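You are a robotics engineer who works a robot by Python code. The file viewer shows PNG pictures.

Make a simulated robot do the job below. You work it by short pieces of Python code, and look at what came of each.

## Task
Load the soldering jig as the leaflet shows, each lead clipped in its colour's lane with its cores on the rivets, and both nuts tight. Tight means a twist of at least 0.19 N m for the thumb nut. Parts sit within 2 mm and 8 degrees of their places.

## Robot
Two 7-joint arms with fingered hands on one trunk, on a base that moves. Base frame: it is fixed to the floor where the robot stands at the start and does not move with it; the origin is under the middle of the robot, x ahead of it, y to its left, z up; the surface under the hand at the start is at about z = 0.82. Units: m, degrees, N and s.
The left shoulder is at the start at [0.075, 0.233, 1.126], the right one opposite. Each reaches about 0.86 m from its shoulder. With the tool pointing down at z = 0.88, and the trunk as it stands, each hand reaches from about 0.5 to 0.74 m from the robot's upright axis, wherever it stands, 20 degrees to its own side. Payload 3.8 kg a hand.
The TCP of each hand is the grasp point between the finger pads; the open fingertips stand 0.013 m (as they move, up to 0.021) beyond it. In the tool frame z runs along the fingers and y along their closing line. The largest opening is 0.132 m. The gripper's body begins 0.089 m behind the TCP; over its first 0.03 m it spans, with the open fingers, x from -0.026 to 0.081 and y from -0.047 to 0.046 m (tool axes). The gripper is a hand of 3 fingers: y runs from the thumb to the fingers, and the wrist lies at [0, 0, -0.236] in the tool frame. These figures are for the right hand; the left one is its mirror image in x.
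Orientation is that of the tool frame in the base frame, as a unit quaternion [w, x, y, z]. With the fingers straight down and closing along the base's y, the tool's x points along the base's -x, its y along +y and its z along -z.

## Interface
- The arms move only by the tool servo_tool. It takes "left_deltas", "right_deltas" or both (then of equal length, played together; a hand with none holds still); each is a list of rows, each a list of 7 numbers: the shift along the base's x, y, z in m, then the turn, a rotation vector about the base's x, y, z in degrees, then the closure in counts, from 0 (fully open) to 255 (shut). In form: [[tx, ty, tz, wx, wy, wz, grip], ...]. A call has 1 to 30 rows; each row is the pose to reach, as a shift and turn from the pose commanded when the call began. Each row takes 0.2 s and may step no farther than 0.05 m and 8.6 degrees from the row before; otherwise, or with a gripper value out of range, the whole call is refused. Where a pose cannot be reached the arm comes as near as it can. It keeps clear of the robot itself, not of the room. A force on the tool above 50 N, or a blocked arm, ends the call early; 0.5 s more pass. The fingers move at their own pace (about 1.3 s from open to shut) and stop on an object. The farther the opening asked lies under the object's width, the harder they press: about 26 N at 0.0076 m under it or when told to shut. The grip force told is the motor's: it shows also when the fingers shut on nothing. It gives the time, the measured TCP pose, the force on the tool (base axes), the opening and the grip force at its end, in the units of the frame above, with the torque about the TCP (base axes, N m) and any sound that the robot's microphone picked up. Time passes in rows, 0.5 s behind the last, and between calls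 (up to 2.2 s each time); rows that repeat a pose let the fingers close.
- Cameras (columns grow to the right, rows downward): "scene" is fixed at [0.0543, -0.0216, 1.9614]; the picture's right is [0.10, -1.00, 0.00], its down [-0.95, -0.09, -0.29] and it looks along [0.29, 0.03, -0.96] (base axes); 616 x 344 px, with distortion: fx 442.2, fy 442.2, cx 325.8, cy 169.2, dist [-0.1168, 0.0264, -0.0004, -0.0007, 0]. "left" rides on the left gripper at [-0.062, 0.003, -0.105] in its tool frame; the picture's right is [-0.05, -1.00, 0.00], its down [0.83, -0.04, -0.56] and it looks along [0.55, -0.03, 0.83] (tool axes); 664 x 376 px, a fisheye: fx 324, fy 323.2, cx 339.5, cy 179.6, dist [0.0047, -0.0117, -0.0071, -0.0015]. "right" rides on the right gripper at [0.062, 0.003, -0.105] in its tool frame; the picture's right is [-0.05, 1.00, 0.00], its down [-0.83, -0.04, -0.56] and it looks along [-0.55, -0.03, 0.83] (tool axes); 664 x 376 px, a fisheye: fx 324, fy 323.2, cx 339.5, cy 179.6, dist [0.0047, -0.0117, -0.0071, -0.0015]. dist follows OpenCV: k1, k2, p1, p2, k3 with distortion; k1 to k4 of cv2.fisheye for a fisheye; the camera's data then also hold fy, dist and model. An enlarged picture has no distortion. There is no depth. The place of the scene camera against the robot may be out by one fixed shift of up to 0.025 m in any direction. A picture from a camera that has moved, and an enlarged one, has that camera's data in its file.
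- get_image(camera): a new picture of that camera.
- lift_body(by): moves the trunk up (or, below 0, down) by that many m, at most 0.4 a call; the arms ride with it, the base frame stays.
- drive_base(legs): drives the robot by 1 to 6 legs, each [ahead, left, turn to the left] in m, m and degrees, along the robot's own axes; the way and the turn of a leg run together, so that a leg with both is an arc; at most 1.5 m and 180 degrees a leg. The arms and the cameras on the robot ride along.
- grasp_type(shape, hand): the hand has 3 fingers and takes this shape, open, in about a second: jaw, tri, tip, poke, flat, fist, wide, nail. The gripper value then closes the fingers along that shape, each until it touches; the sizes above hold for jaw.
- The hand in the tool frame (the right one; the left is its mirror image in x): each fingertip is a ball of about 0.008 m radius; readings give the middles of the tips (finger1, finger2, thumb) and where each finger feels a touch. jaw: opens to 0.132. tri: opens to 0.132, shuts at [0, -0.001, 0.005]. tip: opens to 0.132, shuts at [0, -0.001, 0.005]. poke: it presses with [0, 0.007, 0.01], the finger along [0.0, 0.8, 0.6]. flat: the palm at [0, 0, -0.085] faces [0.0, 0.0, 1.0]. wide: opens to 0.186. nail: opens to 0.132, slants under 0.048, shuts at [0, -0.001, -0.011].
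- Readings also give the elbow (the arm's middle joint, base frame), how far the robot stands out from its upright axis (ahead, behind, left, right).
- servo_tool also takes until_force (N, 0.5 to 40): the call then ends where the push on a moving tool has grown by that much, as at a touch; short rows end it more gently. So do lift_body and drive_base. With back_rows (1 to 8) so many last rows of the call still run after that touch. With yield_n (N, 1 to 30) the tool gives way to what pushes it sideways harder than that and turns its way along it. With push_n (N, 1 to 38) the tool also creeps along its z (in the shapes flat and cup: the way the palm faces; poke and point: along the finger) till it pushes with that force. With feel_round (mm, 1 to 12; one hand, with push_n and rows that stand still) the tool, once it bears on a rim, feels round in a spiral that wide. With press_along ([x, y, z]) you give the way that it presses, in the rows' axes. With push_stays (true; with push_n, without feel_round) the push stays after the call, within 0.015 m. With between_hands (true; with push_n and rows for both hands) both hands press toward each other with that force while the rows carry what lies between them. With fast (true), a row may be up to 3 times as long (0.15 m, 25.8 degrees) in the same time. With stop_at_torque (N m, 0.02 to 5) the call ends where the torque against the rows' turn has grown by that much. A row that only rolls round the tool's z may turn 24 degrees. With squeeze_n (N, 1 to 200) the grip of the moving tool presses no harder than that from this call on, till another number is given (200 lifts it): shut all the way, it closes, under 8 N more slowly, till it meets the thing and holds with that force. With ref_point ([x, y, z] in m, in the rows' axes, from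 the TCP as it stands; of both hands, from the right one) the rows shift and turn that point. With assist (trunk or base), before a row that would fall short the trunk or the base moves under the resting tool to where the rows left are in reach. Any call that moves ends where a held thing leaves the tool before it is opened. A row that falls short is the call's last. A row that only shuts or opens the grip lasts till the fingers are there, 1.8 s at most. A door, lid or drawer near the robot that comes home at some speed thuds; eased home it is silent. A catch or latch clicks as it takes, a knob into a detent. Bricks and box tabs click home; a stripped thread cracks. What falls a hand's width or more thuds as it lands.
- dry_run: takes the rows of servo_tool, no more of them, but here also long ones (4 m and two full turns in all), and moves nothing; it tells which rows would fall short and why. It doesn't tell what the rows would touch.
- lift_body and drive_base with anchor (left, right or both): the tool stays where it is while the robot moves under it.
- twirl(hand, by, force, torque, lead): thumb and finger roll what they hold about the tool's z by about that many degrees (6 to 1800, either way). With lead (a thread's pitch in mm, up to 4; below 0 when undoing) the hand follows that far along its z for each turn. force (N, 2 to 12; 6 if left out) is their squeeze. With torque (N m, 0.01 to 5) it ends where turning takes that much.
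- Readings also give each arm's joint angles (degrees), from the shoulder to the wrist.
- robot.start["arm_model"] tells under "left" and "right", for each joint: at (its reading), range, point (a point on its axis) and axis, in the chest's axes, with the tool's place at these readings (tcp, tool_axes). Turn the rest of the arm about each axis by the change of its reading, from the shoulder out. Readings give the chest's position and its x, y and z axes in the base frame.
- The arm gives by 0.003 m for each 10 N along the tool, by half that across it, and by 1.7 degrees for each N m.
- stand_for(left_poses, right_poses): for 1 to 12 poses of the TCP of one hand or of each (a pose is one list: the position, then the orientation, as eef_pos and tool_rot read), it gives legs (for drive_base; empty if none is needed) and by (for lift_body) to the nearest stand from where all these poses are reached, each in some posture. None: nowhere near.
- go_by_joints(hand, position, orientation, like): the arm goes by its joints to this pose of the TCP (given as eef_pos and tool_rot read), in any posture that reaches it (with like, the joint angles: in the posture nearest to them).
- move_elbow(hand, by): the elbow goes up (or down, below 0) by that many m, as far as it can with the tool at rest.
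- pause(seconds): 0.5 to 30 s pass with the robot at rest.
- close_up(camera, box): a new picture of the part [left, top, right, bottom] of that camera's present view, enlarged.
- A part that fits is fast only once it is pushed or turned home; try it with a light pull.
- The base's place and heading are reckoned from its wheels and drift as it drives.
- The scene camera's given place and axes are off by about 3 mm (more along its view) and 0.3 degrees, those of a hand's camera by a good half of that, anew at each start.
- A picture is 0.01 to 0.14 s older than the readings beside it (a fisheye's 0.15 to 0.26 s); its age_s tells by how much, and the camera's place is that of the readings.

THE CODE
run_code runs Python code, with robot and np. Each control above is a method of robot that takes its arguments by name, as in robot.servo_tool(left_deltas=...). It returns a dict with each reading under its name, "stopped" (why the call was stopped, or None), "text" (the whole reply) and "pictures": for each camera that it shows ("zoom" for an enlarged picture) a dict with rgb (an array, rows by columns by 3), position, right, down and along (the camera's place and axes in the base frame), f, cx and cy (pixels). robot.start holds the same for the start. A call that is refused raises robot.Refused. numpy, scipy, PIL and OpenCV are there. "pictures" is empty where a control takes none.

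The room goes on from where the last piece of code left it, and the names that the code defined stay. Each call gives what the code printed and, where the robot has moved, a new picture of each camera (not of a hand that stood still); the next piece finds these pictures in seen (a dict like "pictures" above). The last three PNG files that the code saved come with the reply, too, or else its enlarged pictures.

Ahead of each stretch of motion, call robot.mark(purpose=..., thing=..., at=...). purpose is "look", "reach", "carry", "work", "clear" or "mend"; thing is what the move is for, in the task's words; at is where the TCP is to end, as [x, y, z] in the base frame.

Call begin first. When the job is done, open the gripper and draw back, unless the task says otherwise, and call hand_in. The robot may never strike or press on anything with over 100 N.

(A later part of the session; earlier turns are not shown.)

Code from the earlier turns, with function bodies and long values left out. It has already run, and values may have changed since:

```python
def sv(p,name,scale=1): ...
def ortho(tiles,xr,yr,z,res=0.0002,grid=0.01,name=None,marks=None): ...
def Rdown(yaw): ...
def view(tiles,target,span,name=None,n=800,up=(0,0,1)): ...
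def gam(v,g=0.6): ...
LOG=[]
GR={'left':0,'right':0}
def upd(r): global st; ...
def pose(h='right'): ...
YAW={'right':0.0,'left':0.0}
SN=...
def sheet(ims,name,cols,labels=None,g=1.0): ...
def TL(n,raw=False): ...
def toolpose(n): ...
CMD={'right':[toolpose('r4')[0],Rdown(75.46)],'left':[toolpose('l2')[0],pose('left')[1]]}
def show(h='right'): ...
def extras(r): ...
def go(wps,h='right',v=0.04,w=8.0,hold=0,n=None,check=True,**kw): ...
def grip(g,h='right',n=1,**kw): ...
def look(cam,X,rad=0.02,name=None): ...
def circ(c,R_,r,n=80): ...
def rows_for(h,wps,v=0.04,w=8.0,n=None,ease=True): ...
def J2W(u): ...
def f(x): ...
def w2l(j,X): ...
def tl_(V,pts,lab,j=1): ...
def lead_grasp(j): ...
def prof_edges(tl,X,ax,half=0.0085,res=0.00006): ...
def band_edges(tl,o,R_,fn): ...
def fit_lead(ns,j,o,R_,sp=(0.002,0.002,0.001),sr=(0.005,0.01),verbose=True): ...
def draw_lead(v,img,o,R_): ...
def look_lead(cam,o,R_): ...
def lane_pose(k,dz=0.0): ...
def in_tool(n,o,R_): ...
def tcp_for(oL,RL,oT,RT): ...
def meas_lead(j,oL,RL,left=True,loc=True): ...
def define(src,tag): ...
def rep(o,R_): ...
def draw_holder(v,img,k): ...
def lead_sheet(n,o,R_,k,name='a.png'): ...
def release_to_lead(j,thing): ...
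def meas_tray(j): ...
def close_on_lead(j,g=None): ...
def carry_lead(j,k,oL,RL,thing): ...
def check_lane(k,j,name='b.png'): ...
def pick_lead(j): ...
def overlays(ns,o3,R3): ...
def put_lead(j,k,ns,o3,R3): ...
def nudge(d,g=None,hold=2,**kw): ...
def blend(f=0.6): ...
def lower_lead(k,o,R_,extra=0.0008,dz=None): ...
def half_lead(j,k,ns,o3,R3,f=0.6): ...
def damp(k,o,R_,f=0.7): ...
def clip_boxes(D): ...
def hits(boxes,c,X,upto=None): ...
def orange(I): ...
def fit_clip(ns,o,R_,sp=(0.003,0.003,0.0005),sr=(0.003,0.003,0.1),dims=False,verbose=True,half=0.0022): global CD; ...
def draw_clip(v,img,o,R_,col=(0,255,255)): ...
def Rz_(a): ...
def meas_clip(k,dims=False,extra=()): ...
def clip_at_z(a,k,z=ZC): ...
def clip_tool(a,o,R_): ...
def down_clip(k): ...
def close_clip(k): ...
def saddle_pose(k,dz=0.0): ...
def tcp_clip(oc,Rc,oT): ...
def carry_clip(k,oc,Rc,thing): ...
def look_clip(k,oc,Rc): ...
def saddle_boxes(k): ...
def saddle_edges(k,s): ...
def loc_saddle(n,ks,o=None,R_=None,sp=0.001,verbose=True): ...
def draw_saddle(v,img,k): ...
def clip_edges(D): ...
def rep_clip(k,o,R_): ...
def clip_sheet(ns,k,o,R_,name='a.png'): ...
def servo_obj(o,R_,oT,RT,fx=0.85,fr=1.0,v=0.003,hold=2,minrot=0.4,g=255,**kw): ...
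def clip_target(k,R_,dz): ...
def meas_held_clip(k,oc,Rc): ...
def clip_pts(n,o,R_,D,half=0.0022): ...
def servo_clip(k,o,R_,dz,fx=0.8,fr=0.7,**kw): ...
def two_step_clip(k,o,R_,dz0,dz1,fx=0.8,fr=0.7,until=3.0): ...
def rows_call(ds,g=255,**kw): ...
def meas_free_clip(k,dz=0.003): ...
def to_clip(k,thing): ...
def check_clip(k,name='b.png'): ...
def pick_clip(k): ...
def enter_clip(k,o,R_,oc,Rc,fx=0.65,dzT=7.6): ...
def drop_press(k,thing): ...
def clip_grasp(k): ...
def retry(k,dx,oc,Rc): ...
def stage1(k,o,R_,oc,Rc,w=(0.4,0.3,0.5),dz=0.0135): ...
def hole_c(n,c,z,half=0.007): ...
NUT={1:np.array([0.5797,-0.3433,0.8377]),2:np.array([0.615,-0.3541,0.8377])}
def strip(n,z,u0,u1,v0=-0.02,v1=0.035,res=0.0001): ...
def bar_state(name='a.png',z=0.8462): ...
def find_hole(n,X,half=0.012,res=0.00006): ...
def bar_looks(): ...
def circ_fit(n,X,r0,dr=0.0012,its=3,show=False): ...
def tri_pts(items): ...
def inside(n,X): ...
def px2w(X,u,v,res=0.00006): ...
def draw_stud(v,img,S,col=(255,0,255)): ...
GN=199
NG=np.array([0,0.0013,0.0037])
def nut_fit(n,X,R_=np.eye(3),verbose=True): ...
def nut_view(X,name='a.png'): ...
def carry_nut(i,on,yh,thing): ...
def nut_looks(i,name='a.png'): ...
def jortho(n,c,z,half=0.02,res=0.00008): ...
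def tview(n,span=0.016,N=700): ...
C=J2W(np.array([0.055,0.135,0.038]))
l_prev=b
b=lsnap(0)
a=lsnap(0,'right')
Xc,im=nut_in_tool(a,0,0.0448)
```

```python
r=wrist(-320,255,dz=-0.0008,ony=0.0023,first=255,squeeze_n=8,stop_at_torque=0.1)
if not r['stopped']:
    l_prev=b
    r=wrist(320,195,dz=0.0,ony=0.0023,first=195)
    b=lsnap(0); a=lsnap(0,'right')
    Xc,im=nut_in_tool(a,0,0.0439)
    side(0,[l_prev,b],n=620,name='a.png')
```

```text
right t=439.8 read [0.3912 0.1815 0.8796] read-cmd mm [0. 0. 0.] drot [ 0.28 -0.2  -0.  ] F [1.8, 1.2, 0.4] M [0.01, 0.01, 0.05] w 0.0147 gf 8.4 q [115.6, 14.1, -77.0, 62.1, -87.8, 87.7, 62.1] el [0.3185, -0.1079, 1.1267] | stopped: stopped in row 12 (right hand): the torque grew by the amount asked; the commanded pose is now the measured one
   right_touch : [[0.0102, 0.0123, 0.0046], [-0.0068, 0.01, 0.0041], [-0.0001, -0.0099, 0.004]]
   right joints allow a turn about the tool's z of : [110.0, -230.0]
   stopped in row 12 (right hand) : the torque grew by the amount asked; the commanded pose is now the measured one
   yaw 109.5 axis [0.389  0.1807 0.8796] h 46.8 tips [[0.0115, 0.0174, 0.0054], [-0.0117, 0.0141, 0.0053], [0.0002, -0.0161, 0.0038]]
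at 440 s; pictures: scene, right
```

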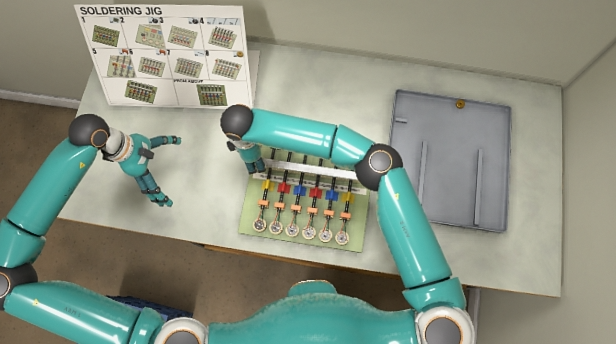

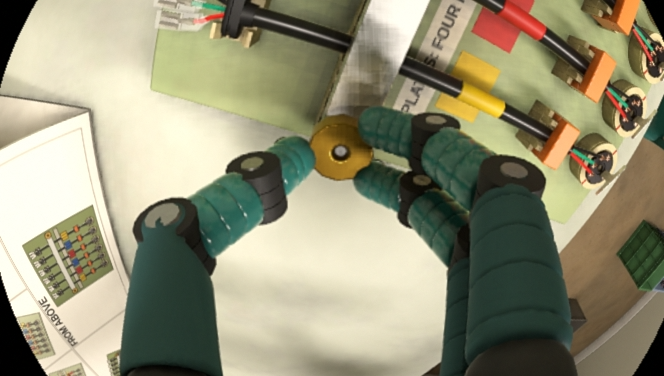

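```python
l_prev=b
b=lsnap(0); a=lsnap(0,'right')
side(0,[l_prev,b,a],n=620,name='a.png')
for L in LOG[-6:]: print(L['time_s'],L['right_moment'],L['right_force'],L.get('right_mean force'),L.get('heard'))
```

```text
377.3 [0.0, 0.0, 0.0] [-0.2, -0.2, -1.1] None None
424.9 [0.0, -0.03, -0.01] [-0.3, -0.6, -0.1] [-0.21, 0.13, 0.07] None
427.9 [0.01, 0.01, 0.03] [0.4, 0.0, -0.9] None None
431.9 [0.02, -0.02, 0.07] [-2.1, -1.6, 0.2] None None
436.4 [-0.02, 0.01, 0.04] [0.0, -0.2, 0.0] None None
439.8 [0.01, 0.01, 0.05] [1.8, 1.2, 0.4] None None
at 440 s; pictures: a.png
```

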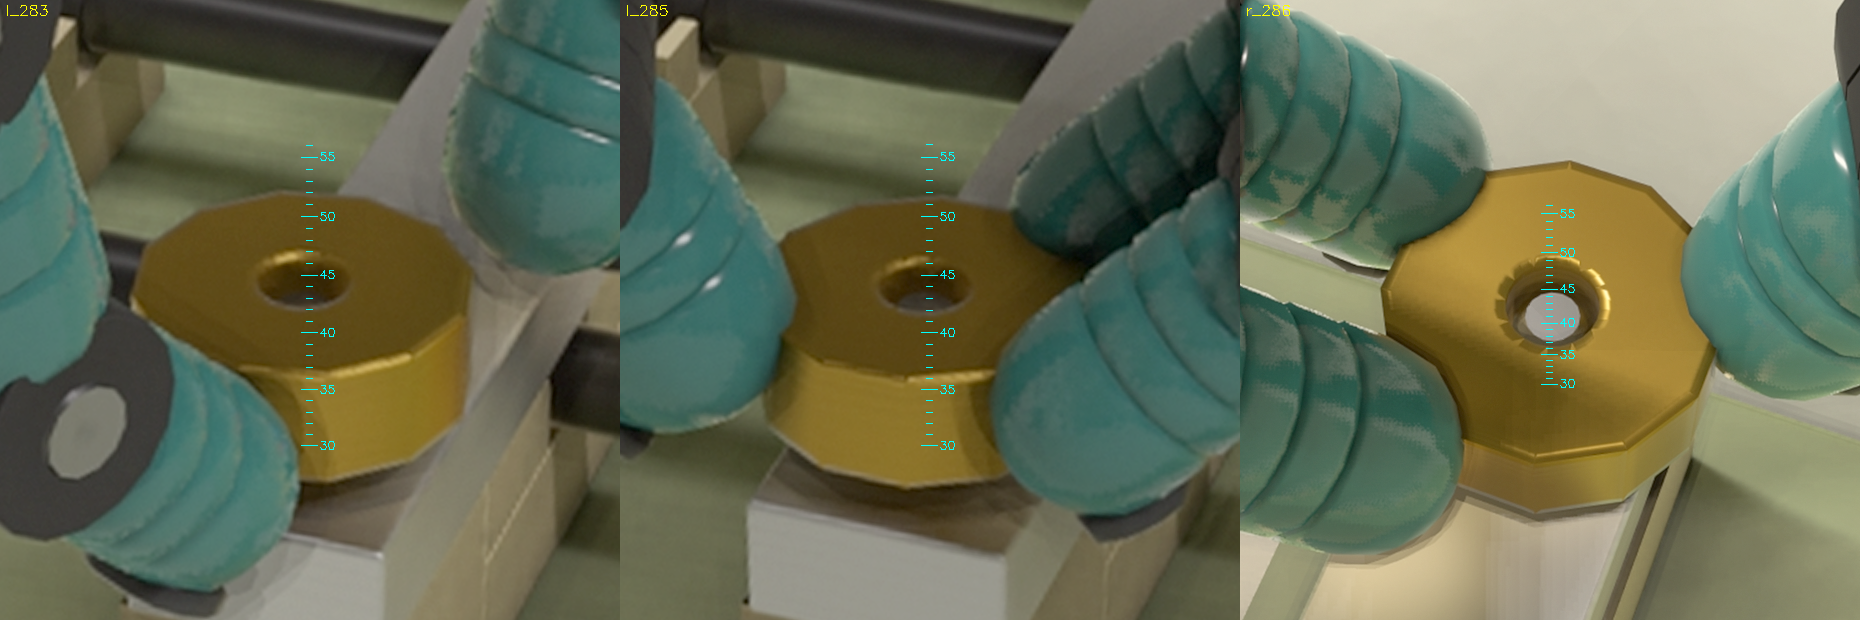

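```python
robot.mark(purpose='work',thing='tighten the left thumb nut',at=[0.3912,0.1805,0.8785])
Rt=pose('right')[1]; ref=Rt.apply([0,0.0023,0]); ref[2]=0
rows=[[0,-0.0004,-0.0005,0,0,0,255],[0,-0.0008,-0.001,0,0,0,255]]+[[0,-0.0008,-0.001,0,0,-float(t),255] for t in np.arange(3,76,3)]
r=upd(robot.servo_tool(right_deltas=rows,ref_point=[float(x) for x in ref],squeeze_n=20,stop_at_torque=0.26))
YAW['right']=80; YAW['right']=yaw_now(); CMD['right']=[pose('right')[0].copy(),Rdown(YAW['right'])]; show(); extras(r); print(YAW['right'],r['right_fingertips'])
l_prev=b; a_prev=a
b=lsnap(0); a=lsnap(0,'right')
side(0,[l_prev,b,a],n=620,name='b.png')
```

```text
right t=447.8 read [0.3899 0.1761 0.8795] read-cmd mm [0. 0. 0.] drot [-0.11 -0.04  0.  ] F [0.7, -1.5, 0.7] M [0.07, -0.04, 0.24] w 0.0146 gf 19.7 q [115.7, 15.3, -77.8, 64.2, -87.1, 87.3, 130.3] el [0.3203, -0.1145, 1.129] | stopped: stopped in row 26 (right hand): the torque grew by the amount asked; the commanded pose is now the measured one
   right_touch : [[0.0065, 0.0096, 0.0049], [-0.0104, 0.0132, 0.0065], [-0.0001, -0.0086, 0.0042]]
   right joints allow a turn about the tool's z of : [40.0, -300.0]
   stopped in row 26 (right hand) : the torque grew by the amount asked; the commanded pose is now the measured one
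42.09152005596001 [[0.0118, 0.0115, 0.0038], [-0.0118, 0.0173, 0.0066], [-0.0005, -0.0144, 0.0038]]
at 448 s; pictures: scene, right, b.png
```

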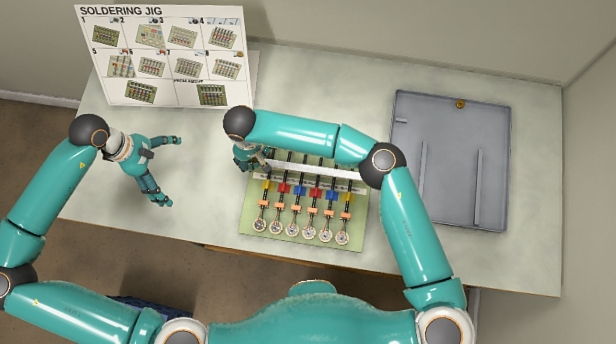

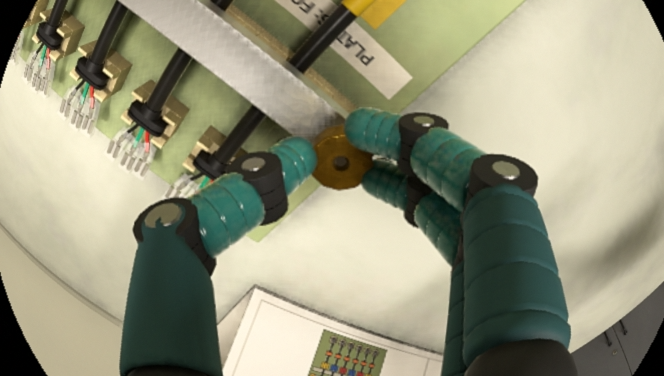

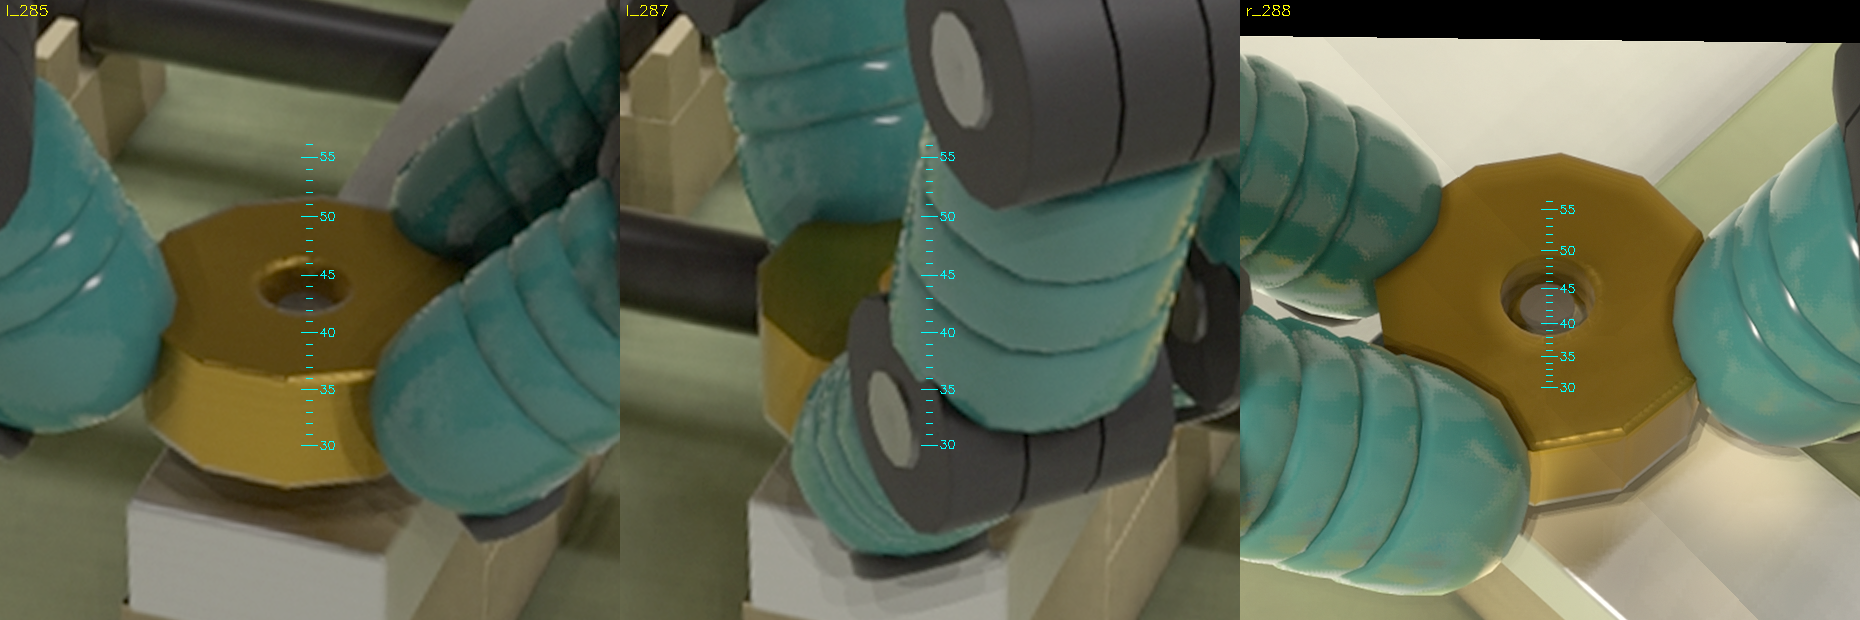

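```python
Rt=pose('right')[1]; ref=Rt.apply([0,0.0023,0]); ref[2]=0
rows=[[0,0,0,0,0,-float(t),255] for t in np.arange(3,28,3)]
r=upd(robot.servo_tool(right_deltas=rows,ref_point=[float(x) for x in ref],squeeze_n=24,stop_at_torque=0.1))
YAW['right']=30; YAW['right']=yaw_now(); CMD['right']=[pose('right')[0].copy(),Rdown(YAW['right'])]; show(); extras(r); print(YAW['right'],r['right_fingertips'])
a_prev=a; a=lsnap(0,'right')
ims=[nut_in_tool(n,0,0.0435)[1] for n in ('r_286',a_prev,a)]
sheet(ims,'a.png',3,g=0.8)
```

```text
right t=449.8 read [0.387  0.1743 0.8792] read-cmd mm [0. 0. 0.] drot [-0.06  0.45 -0.  ] F [-7.0, -2.9, 0.9] M [-0.01, 0.03, 0.27] w 0.0146 gf 23.6 q [115.9, 15.5, -78.1, 64.5, -86.4, 87.3, 157.2] el [0.3198, -0.1164, 1.1286] | stopped: None
   right_touch : [[0.0069, 0.0076, 0.0042], [-0.0093, 0.0152, 0.0061], [-0.0003, -0.008, 0.0036]]
   right joints allow a turn about the tool's z of : [10.0, -330.0]
15.514606436077251 [[0.0118, 0.0067, 0.0025], [-0.0122, 0.0193, 0.006], [0.0001, -0.013, 0.003]]
r_286 nut centre [0.3904 0.1793 0.8763] r 12.0 e 0.26 in tool [1.7 2.  3.1] tool [0.3917 0.1815 0.8794]
r_288 nut centre [0.3901 0.1797 0.8763] r 12.2 e 0.27 in tool [-2.9  2.4  3.3] tool [0.3895 0.176  0.8796]
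r_289 nut centre [0.3912 0.1793 0.8763] r 11.8 e 0.22 in tool [-5.7  3.1  3.4] tool [0.3866 0.1748 0.8797]
at 450 s; pictures: scene, right, a.png
```

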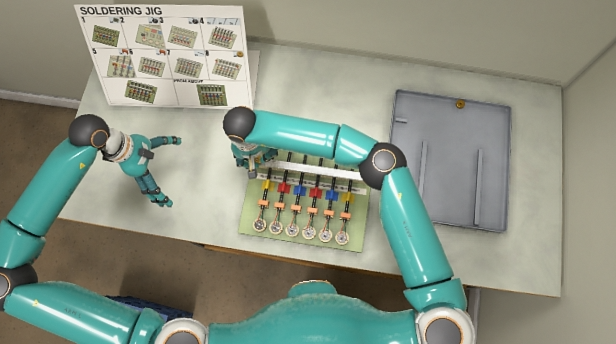

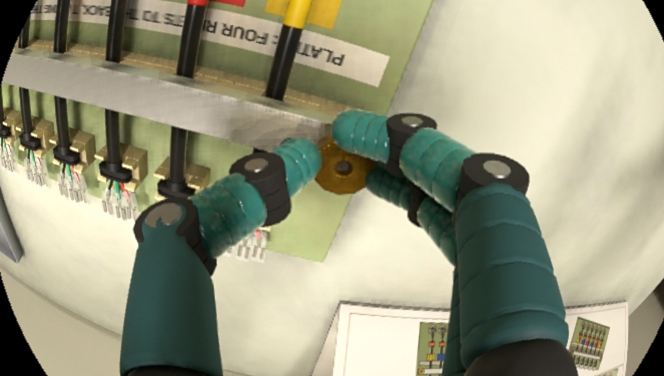

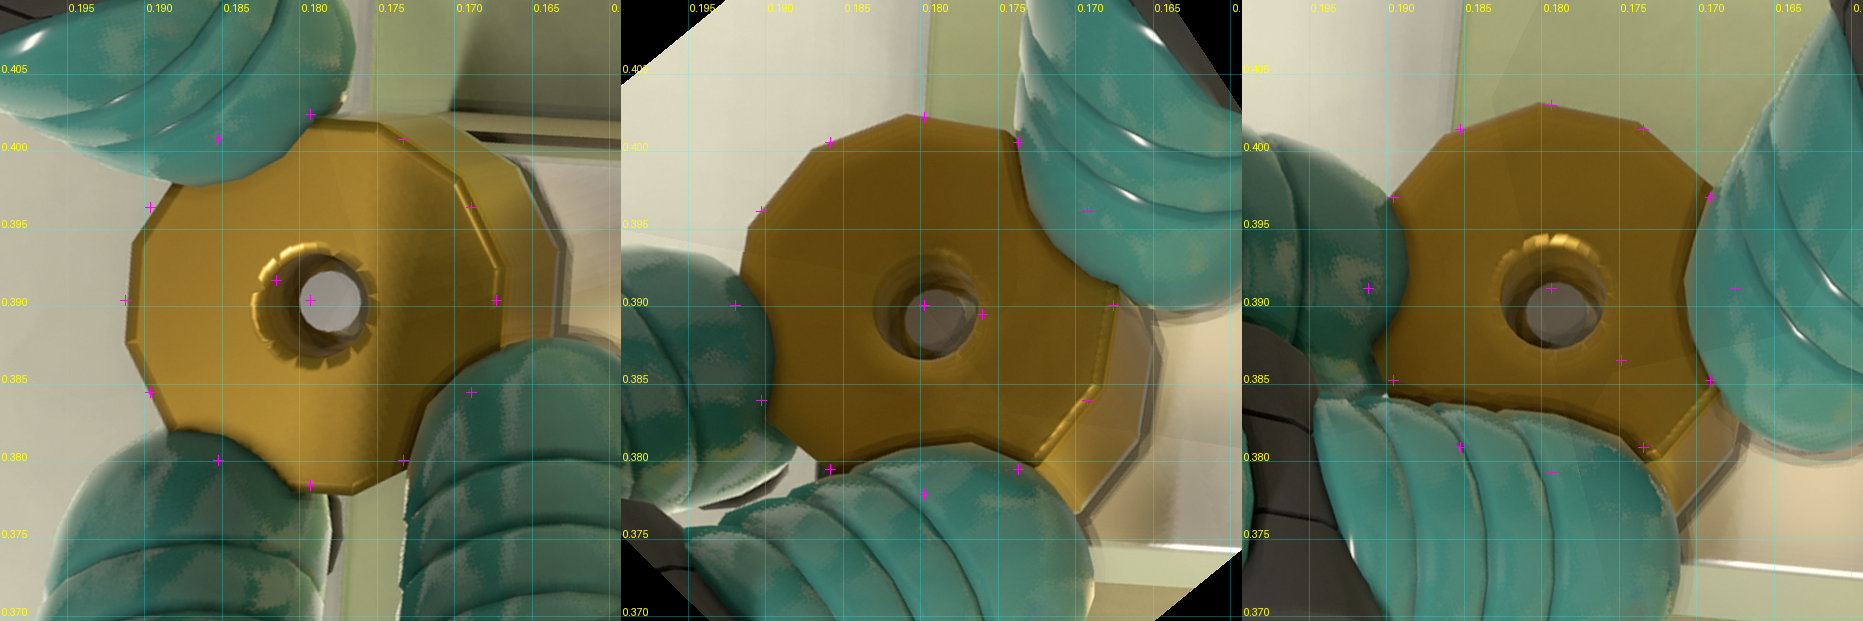

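```python
AX=[np.array([0.3900,0.1794,0]),None]
define('''
def regrip(i,yaw,h,e=(0.0025,0.0022),g=195,step=20.0):
    p=pose('right')[0]; y0=YAW['right']; T=AX[i]-Rdown(yaw).apply([e[0],e[1],0]); T[2]=ZB+h
    e0=Rdown(y0).inv().apply(AX[i]-p)[:2]; rows=[[0,0,0,0,0,0,g]]
    ang=ease_angles(yaw-y0,step)
    for k,t in enumerate(ang):
        f=t/(yaw-y0); rows.append([0,0,0,0,0,t,g])
        ek=e0+(np.array(e)-e0)*min(1,f*1.6); P=AX[i]-Rdown(y0+t).apply([ek[0],ek[1],0])
        P[2]=p[2]+(T[2]-p[2])*np.clip(1-abs(yaw-y0-t)/45,0,1); rows[-1][:3]=P-p
    rows+= [rows[-1]]*2
    return [[float(x) for x in r_[:6]]+[int(r_[6])] for r_ in rows],T
''','regrip')
rows,T=regrip(0,98,0.0448,step=8.4)
print(np.array(rows).round(4),T)
r=upd(robot.servo_tool(right_deltas=rows)); GR['right']=195; YAW['right']=98; CMD['right']=[T.copy(),Rdown(98)]; show(); extras(r)
l_prev=b; b=lsnap(0); a=lsnap(0,'right'); Xc,im=nut_in_tool(a,0,0.0435)
sheet([im,gam(view(TL(b),J2W(np.array([0.055,0.14,0.036])),0.06,n=620)['rgb'],0.7)],'b.png',2); a_t0=a
```

```text
[[  0.       0.       0.       0.       0.       0.     195.    ]
 [  0.0008   0.0001   0.       0.       0.       4.1243 195.    ]
 [  0.0024   0.0006   0.       0.       0.      12.3728 195.    ]
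 [  0.0037   0.0015   0.       0.       0.      20.6213 195.    ]
 [  0.0048   0.0026   0.       0.       0.      28.8699 195.    ]
 [  0.0055   0.0039   0.       0.       0.      37.1184 195.    ]
 [  0.0059   0.0054  -0.0003   0.       0.      45.367  195.    ]
 [  0.0059   0.0067  -0.0006   0.       0.      53.6155 195.    ]
 [  0.0057   0.0071  -0.0009   0.       0.      61.864  195.    ]
 [  0.0054   0.0074  -0.0012   0.       0.      70.1126 195.    ]
 [  0.005    0.0077  -0.0015   0.       0.      78.3611 195.    ]
 [  0.0048   0.0079  -0.0016   0.       0.      82.4854 195.    ]
 [  0.0048   0.0079  -0.0016   0.       0.      82.4854 195.    ]
 [  0.0048   0.0079  -0.0016   0.       0.      82.4854 195.    ]] [0.3918 0.1822 0.8776]
right t=454.5 read [0.3939 0.1832 0.8777] read-cmd mm [2.1 1.  0.1] drot [ 0.25 -0.06  0.71] F [0.7, 0.4, 0.2] M [-0.03, 0.02, 0.0] w 0.0316 gf 0.1 q [115.8, 13.4, -77.5, 60.6, -87.7, 87.5, 73.5] el [0.3175, -0.1039, 1.1217] | stopped: None
   right_mean force : [0.04, 0.21, -0.04]
   right joints allow a turn about the tool's z of : [100.0, -240.0]
r_291 nut centre [0.3891 0.1798 0.8763] r 12.2 e 0.10 in tool [3.3 5.1 1.8] tool [0.3937 0.1837 0.8781]
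at 454 s; pictures: scene, right, b.png
```

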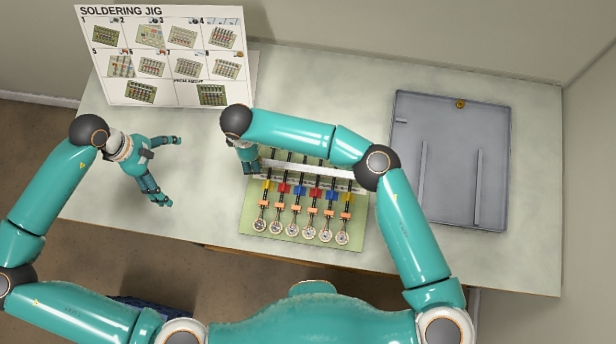

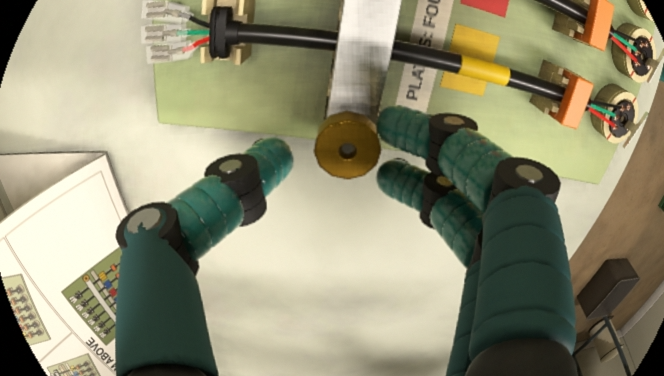

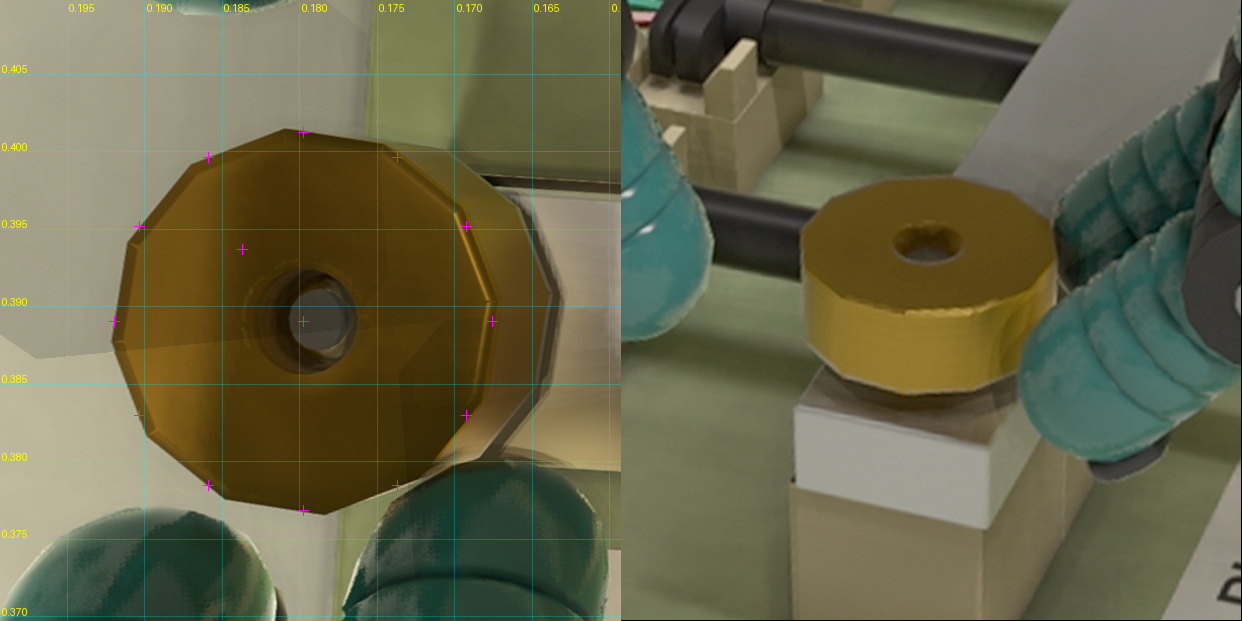

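```python
p,Rt=pose('right'); d=Rt.apply([0.0007,0.0026,0]); d[2]=0; ref=Rt.apply([0.0033,0.0051,0])-d; ref[2]=0
r=upd(robot.servo_tool(right_deltas=[[*map(float,d*0.7),0,0,0,195],[*map(float,d),0,0,0,225],[*map(float,d),0,0,0,255],[*map(float,d),0,0,0,255]],squeeze_n=200)); GR['right']=255
CMD['right'][0]=CMD['right'][0]+d; show(); extras(r); print(r['right_fingertips'])
a=lsnap(0,'right'); Xc,im=nut_in_tool(a,0,0.0435); sv(im,'a.png')
```

```text
right t=456.3 read [0.392  0.1816 0.878 ] read-cmd mm [2.7 0.4 0.4] drot [0.32 0.02 0.62] F [2.2, 0.2, -0.2] M [0.01, 0.0, 0.02] w 0.0184 gf 18.6 q [115.6, 13.9, -77.5, 61.9, -87.7, 87.4, 74.3] el [0.3167, -0.108, 1.1281] | stopped: None
   right_mean force : [1.48, 0.21, -0.04]
   right_touch : [[0.0077, 0.013, 0.0051], [-0.007, 0.0098, 0.0049], [-0.0002, -0.011, 0.0026]]
   right joints allow a turn about the tool's z of : [100.0, -240.0]
[[0.0125, 0.0167, 0.0052], [-0.0122, 0.0145, 0.0038], [0.0001, -0.0163, 0.0033]]
r_292 nut centre [0.3896 0.1796 0.8763] r 12.1 e 0.26 in tool [1.8 2.  1.4] tool [0.3914 0.1817 0.8777]
at 456 s; pictures: scene, right, a.png
```

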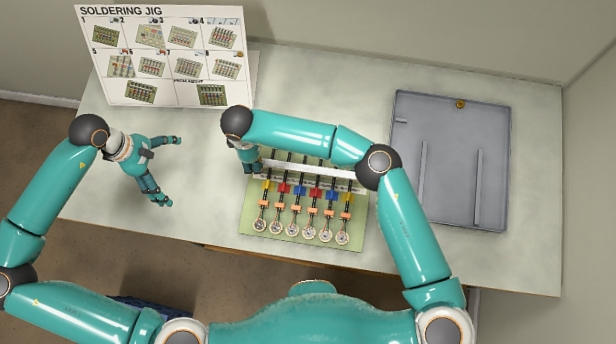

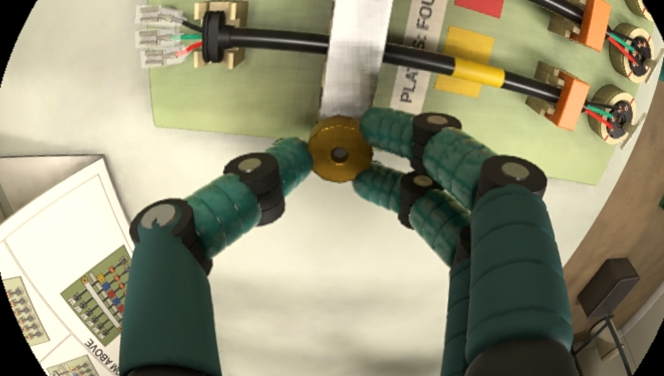

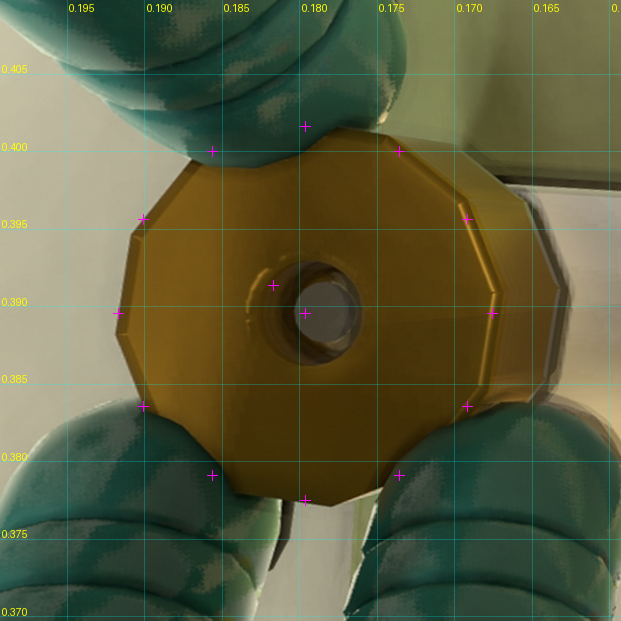

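```python
p,Rt=pose('right'); ref=Rt.apply([0.0018,0.002,0]); ref[2]=0
rows=[[0,0,0,0,0,-float(t),255] for t in np.arange(3,34,3)]
r=upd(robot.servo_tool(right_deltas=rows,ref_point=[float(x) for x in ref],stop_at_torque=0.36))
YAW['right']=70; YAW['right']=yaw_now(); CMD['right']=[pose('right')[0].copy(),Rdown(YAW['right'])]; show(); extras(r); print(YAW['right'],r['right_fingertips'])
a_prev=a; a=lsnap(0,'right')
Xc,im2=nut_in_tool(a,0,0.0435)
rr=toolpose(a)[0]-Xc; F=np.array(r['right_force']); print('torque about nut',r['right_moment'][2]+rr[0]*F[1]-rr[1]*F[0])
sheet([im,im2],'b.png',2,g=0.8)
```

```text
right t=460.2 read [0.3948 0.1822 0.8773] read-cmd mm [0. 0. 0.] drot [ 0.16 -0.04 -0.  ] F [4.4, -0.1, 1.1] M [0.0, 0.0, 0.35] w 0.0176 gf 25.3 q [115.8, 13.8, -77.9, 61.5, -87.3, 87.3, 106.6] el [0.3167, -0.1025, 1.1275] | stopped: None
   right_touch : [[0.0091, 0.013, 0.0039], [-0.0077, 0.0082, 0.0035], [0.0018, -0.0099, 0.0031]]
   right joints allow a turn about the tool's z of : [60.0, -270.0]
64.67870516162698 [[0.0121, 0.0159, 0.0044], [-0.0121, 0.012, 0.0027], [-0.0005, -0.0154, 0.0029]]
r_293 nut centre [0.3907 0.1802 0.8763] r 12.2 e 0.31 in tool [3.2 1.7 1.1] tool [0.3936 0.1824 0.8774]
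torque about nut 0.340010358292984
at 460 s; pictures: scene, right, b.png
```

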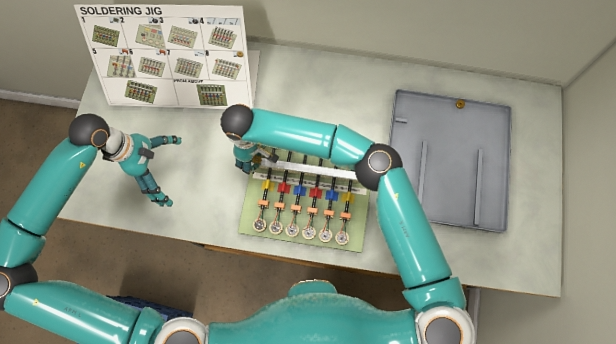

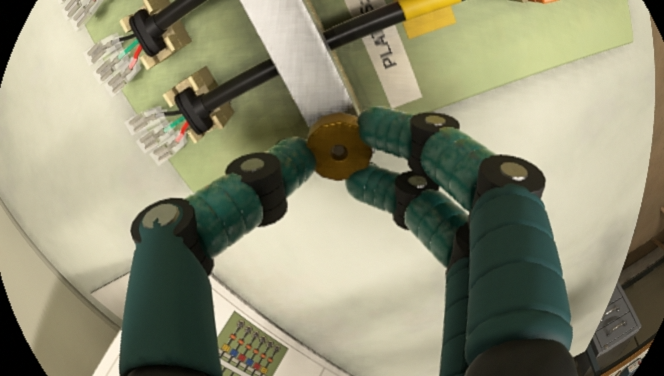

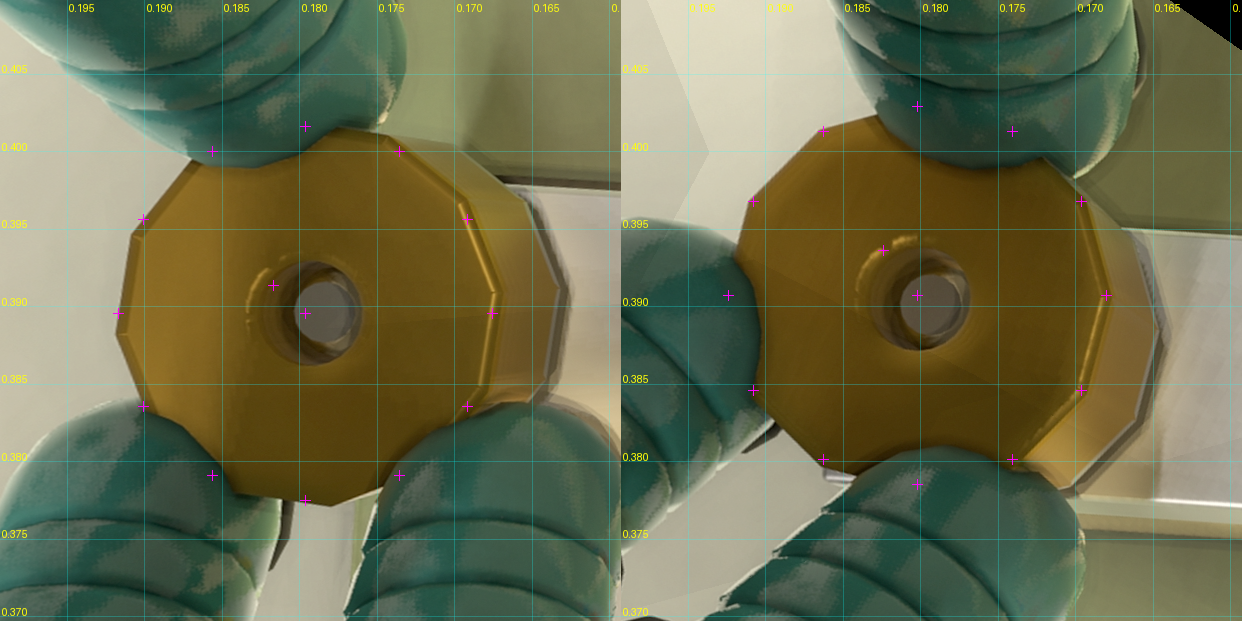

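```python
print(NUT, GN, NG)
for L in LOG[-32:-14]: print(L['time_s'],L['right_eef_pos'],L['right_joint angles'],L['right_elbow'],L['right_grip_width'])
s=look('scene',NUT[2],0.045)
im=ortho(TL(s),(NUT[2][0]-0.035,NUT[2][0]+0.035),(NUT[2][1]-0.045,NUT[2][1]+0.045),NUT[2][2],res=0.0001,grid=0.005,marks=[NUT[2]]+list(circ(NUT[2],np.eye(3),0.0122,12)),name='a.png')
print([k for k in SN.keys()][-60:])
```

```text
{1: array([ 0.5799, -0.3429,  0.8377]), 2: array([ 0.615 , -0.3541,  0.8377])} 199 [0.     0.0013 0.0037]
327.3 [0.27, -0.059, 0.8742] [99.0, 55.5, -69.2, 131.1, -90.5, 89.9, 112.2] [0.3299, -0.3542, 1.1095] 0.0081
328.7 [0.2694, -0.0589, 0.8707] [98.6, 55.4, -69.5, 131.2, -91.2, 89.7, 112.3] [0.3292, -0.3557, 1.1083] 0.0081
329.7 [0.2694, -0.059, 0.8708] [98.6, 55.4, -69.5, 131.2, -91.2, 89.7, 112.3] [0.3292, -0.3557, 1.1083] 0.0152
331.8 [0.2694, -0.0596, 0.878] [99.5, 55.7, -68.9, 131.8, -90.6, 90.2, 110.9] [0.3293, -0.3554, 1.1122] 0.0
333.9 [0.2724, -0.0596, 0.8739] [99.0, 55.4, -69.1, 131.5, -91.3, 90.2, 110.7] [0.3284, -0.352, 1.1119] 0.0
337.6 [0.4591, -0.19, 0.8742] [91.2, 70.4, -63.8, 100.6, -89.7, 89.2, -26.4] [0.2871, -0.4341, 1.1142] 0.0235
339.4 [0.463, -0.1881, 0.8519] [89.3, 69.1, -64.7, 99.6, -91.6, 87.1, -26.7] [0.2888, -0.4325, 1.1058] 0.0235
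340.8 [0.4609, -0.1904, 0.847] [88.6, 69.5, -64.8, 100.0, -91.9, 86.5, -26.8] [0.2881, -0.4356, 1.1023] 0.0237
341.9 [0.4608, -0.1904, 0.8466] [88.6, 69.5, -64.8, 100.0, -92.0, 86.5, -26.8] [0.289, -0.4334, 1.1021] 0.0164
343.6 [0.4615, -0.191, 0.8909] [92.4, 70.9, -62.5, 100.4, -88.4, 91.2, -26.6] [0.2868, -0.4363, 1.1184] 0.016
347.9 [0.3843, 0.0395, 0.8921] [104.5, 39.2, -67.4, 96.6, -91.9, 93.9, -87.3] [0.3473, -0.257, 1.1055] 0.016
351.7 [0.3837, 0.0398, 0.866] [102.2, 38.6, -69.0, 96.7, -94.4, 91.8, -87.3] [0.3488, -0.2624, 1.0911] 0.0164
352.9 [0.3836, 0.0398, 0.8659] [102.2, 38.6, -69.0, 96.6, -94.4, 91.8, -87.4] [0.3488, -0.2624, 1.0911] 0.0297
356.8 [0.5784, -0.3405, 0.866] [91.0, 68.6, -62.7, 61.0, -90.7, 89.8, -61.3] [0.295, -0.4248, 1.1057] 0.0298
359.4 [0.579, -0.3404, 0.839] [88.9, 67.1, -63.1, 59.4, -91.3, 87.0, -62.1] [0.2939, -0.4238, 1.0919] 0.0298
360.5 [0.5791, -0.3403, 0.839] [88.9, 67.1, -63.1, 59.5, -91.3, 87.0, -62.1] [0.2939, -0.4238, 1.0919] 0.0174
365.7 [0.3903, 0.1777, 0.8911] [112.4, 14.0, -69.6, 63.7, -94.1, 93.1, -140.0] [0.3216, -0.1147, 1.1118] 0.0154
366.8 [0.3875, 0.1776, 0.8906] [112.3, 14.2, -69.6, 64.6, -94.1, 93.1, -139.2] [0.3198, -0.1128, 1.1088] 0.0166
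['l_235', 'r_236', 'l_237', 's_238', 'l_239', 'r_240', 'l_241', 'r_242', 'r_243', 'r_244', 'l_245', 's_246', 'r_247', 'l_248', 's_249', 'r_250', 'l_251', 's_252', 'r_253', 'r_254', 'l_255', 'r_256', 'l_257', 'r_258', 'l_259', 'r_260', 'l_261', 's_262', 'r_263', 'l_264', 's_265', 'r_266', 'l_267', 'r_268', 'l_269', 'r_270', 'l_271', 'r_272', 'l_273', 'l_274', 'r_275', 'r_276', 'l_277', 'r_278', 'l_279', 'r_280', 'l_281', 'r_282', 'l_283', 'r_284', 'l_285', 'r_286', 'l_287', 'r_288', 'r_289', 'l_290', 'r_291', 'r_292', 'r_293', 's_294']
at 460 s; pictures: a.png
```

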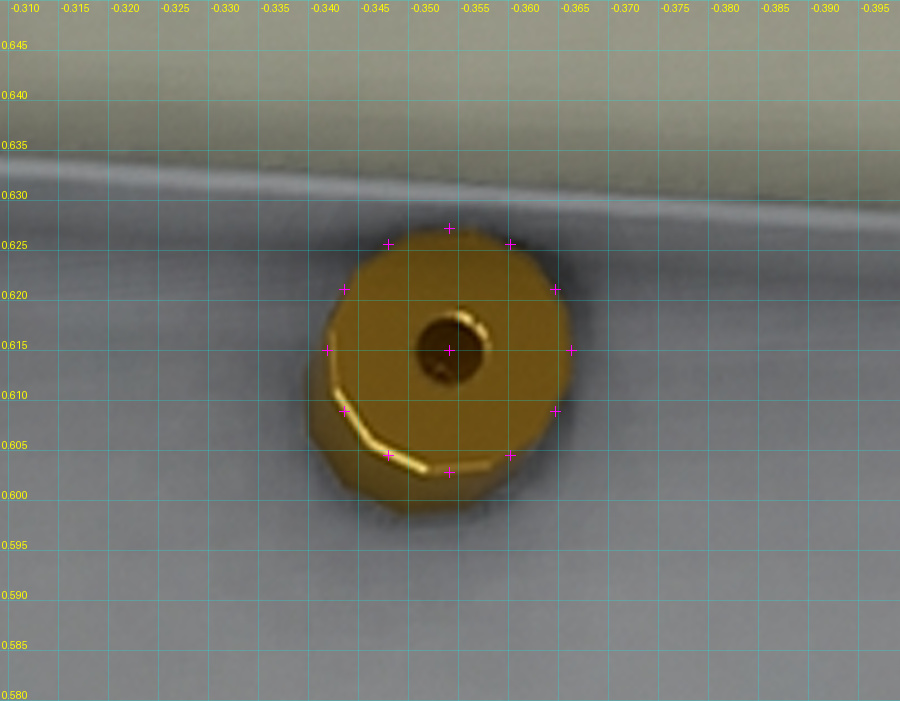

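```python
p0=pose('right')[0]; y0=YAW['right']; CMD['right']=[p0.copy(),Rdown(y0)]
robot.mark(purpose='clear',thing='left thumb nut',at=[float(p0[0]),float(p0[1]),float(p0[2]+0.02)])
yp=164.0; E2=np.array([0.0035,0.0009,0.0023])
Pp=NUT[2]-Rdown(yp).apply(E2); print(Pp)
r=grip(199)
robot.mark(purpose='reach',thing='second thumb nut in the tray',at=[float(x) for x in Pp])
Ph=Pp+[0,0,0.024]; d=(Ph-p0)[:2]; u=d/np.linalg.norm(d)
wps=[(p0+[0,0,0.016],y0,199),(np.r_[p0[:2]+u*0.025,0.912],y0+5,199),(np.r_[p0[:2]+d*0.5,0.925],y0+(yp-y0)*0.52,199),(np.r_[Ph[:2]-u*0.04,0.895],yp-5,199),(Ph,yp,199)]
rows,K=rows_for('right',wps,0.042,8.0); print(len(rows))
r=go(wps,v=0.042,hold=min(5,30-len(rows)))
a=look('right',NUT[2],0.03); p,Rt=toolpose(a); print(p)
im=ortho(TL(a),(NUT[2][0]-0.03,NUT[2][0]+0.03),(NUT[2][1]-0.04,NUT[2][1]+0.04),NUT[2][2],res=0.00008,grid=0.005,marks=[NUT[2],p]+list(circ(NUT[2],np.eye(3),0.0122,12)),name='b.png')
```

```text
[ 0.6119 -0.3523  0.84  ]
right t=461.7 read [0.3904 0.1811 0.877 ] read-cmd mm [-4.4 -1.1 -0.3] drot [0.25 0.03 0.57] F [-0.1, 0.2, 0.6] M [-0.01, -0.02, 0.01] w 0.0287 gf 0.0 q [115.9, 13.9, -77.8, 61.6, -87.2, 87.4, 107.2] el [0.3184, -0.108, 1.1293] | stopped: None
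   right_mean force : [1.06, 0.28, -0.28]
   right joints allow a turn about the tool's z of : [60.0, -270.0]
   tips [[0.0126, 0.0214, 0.0049], [-0.0115, 0.021, 0.0049], [-0.0006, -0.0228, 0.0042]]
16
right t=466.0 read [ 0.6095 -0.3547  0.8655] read-cmd mm [-2.4 -2.4  1.5] drot [-0.13 -0.1   0.68] F [0.1, -0.2, 0.4] M [-0.01, -0.03, 0.03] w 0.0306 gf 0.0 q [97.0, 62.5, -70.8, 44.4, -87.5, 87.6, -60.7] el [0.3121, -0.3896, 1.113] | stopped: None
   right_mean force : [0.26, -0.36, -0.34]
   right joints allow a turn about the tool's z of : [230.0, -110.0]
[ 0.6089 -0.3547  0.8658]
at 466 s; pictures: scene, right, b.png
```

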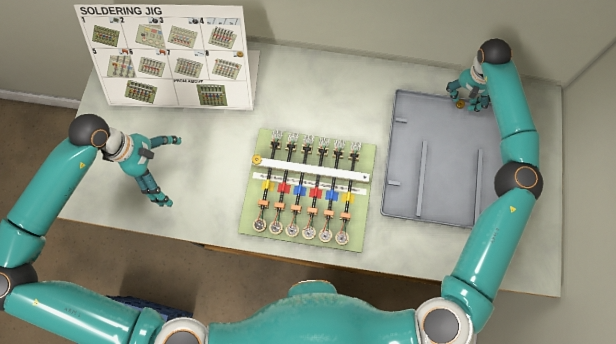

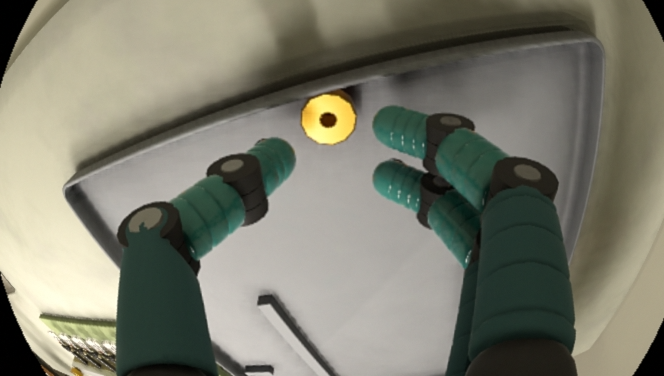

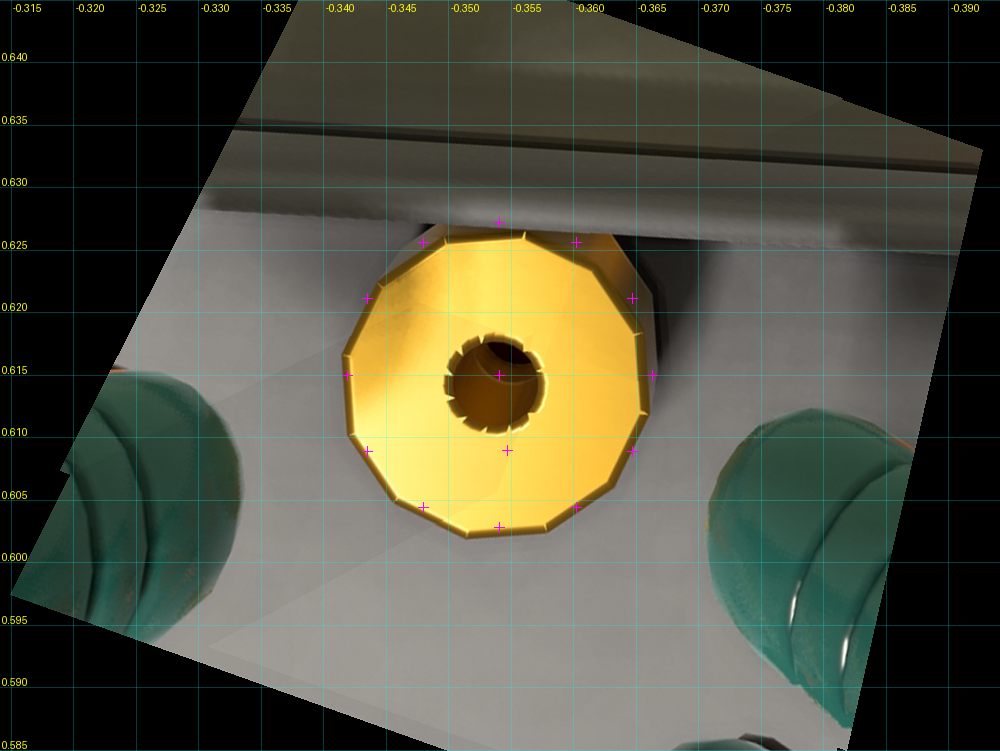

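```python
CMD['right'][0]=pose('right')[0].copy()
dl=np.array([0.0021,0.0027,-0.0135])
rows=[[*map(float,dl*np.array([f1,f1,f2])),0,0,0,199] for f1,f2 in [(0.5,0.25),(1,0.6),(1,0.88),(1,1),(1,1),(1,1)]]
r=upd(robot.servo_tool(right_deltas=rows,until_force=3)); CMD['right'][0]+=dl; show(); extras(r)
define('''
def nut2_meas(name):
    a=look('right',NUT[2],0.03); p,Rt=toolpose(a); Xc,r_,e=circ_fit(a,NUT[2],0.0118,0.002,its=4)
    print('nut',Xc.round(4),round(r_*1e3,1),round(e,2),'in tool',(Rt.T@(Xc-p)*1e3).round(1),'tool',p.round(4))
    ortho(TL(a),(NUT[2][0]-0.03,NUT[2][0]+0.03),(NUT[2][1]-0.04,NUT[2][1]+0.04),NUT[2][2],res=0.00008,grid=0.005,marks=[Xc,p]+list(circ(Xc,np.eye(3),0.0122,12)),name=name)
    return a,Xc
''','n2m')
a,Xc=nut2_meas('a.png')
```

```text
right t=467.4 read [ 0.6108 -0.3511  0.8509] read-cmd mm [-0.8  0.9 -1.1] drot [-0.13 -0.1   0.68] F [0.0, -0.4, 0.5] M [-0.03, -0.05, 0.02] w 0.0306 gf 0.0 q [95.9, 61.4, -70.9, 43.7, -87.6, 86.3, -60.6] el [0.3137, -0.3907, 1.1069] | stopped: None
   right_mean force : [0.07, -0.12, -0.04]
   right joints allow a turn about the tool's z of : [230.0, -110.0]
nut [ 0.6148 -0.354   0.8377] 11.6 0.08 in tool [ 4.8  1.1 13.5] tool [ 0.6106 -0.3515  0.8512]
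at 467 s; pictures: scene, right, a.png
```

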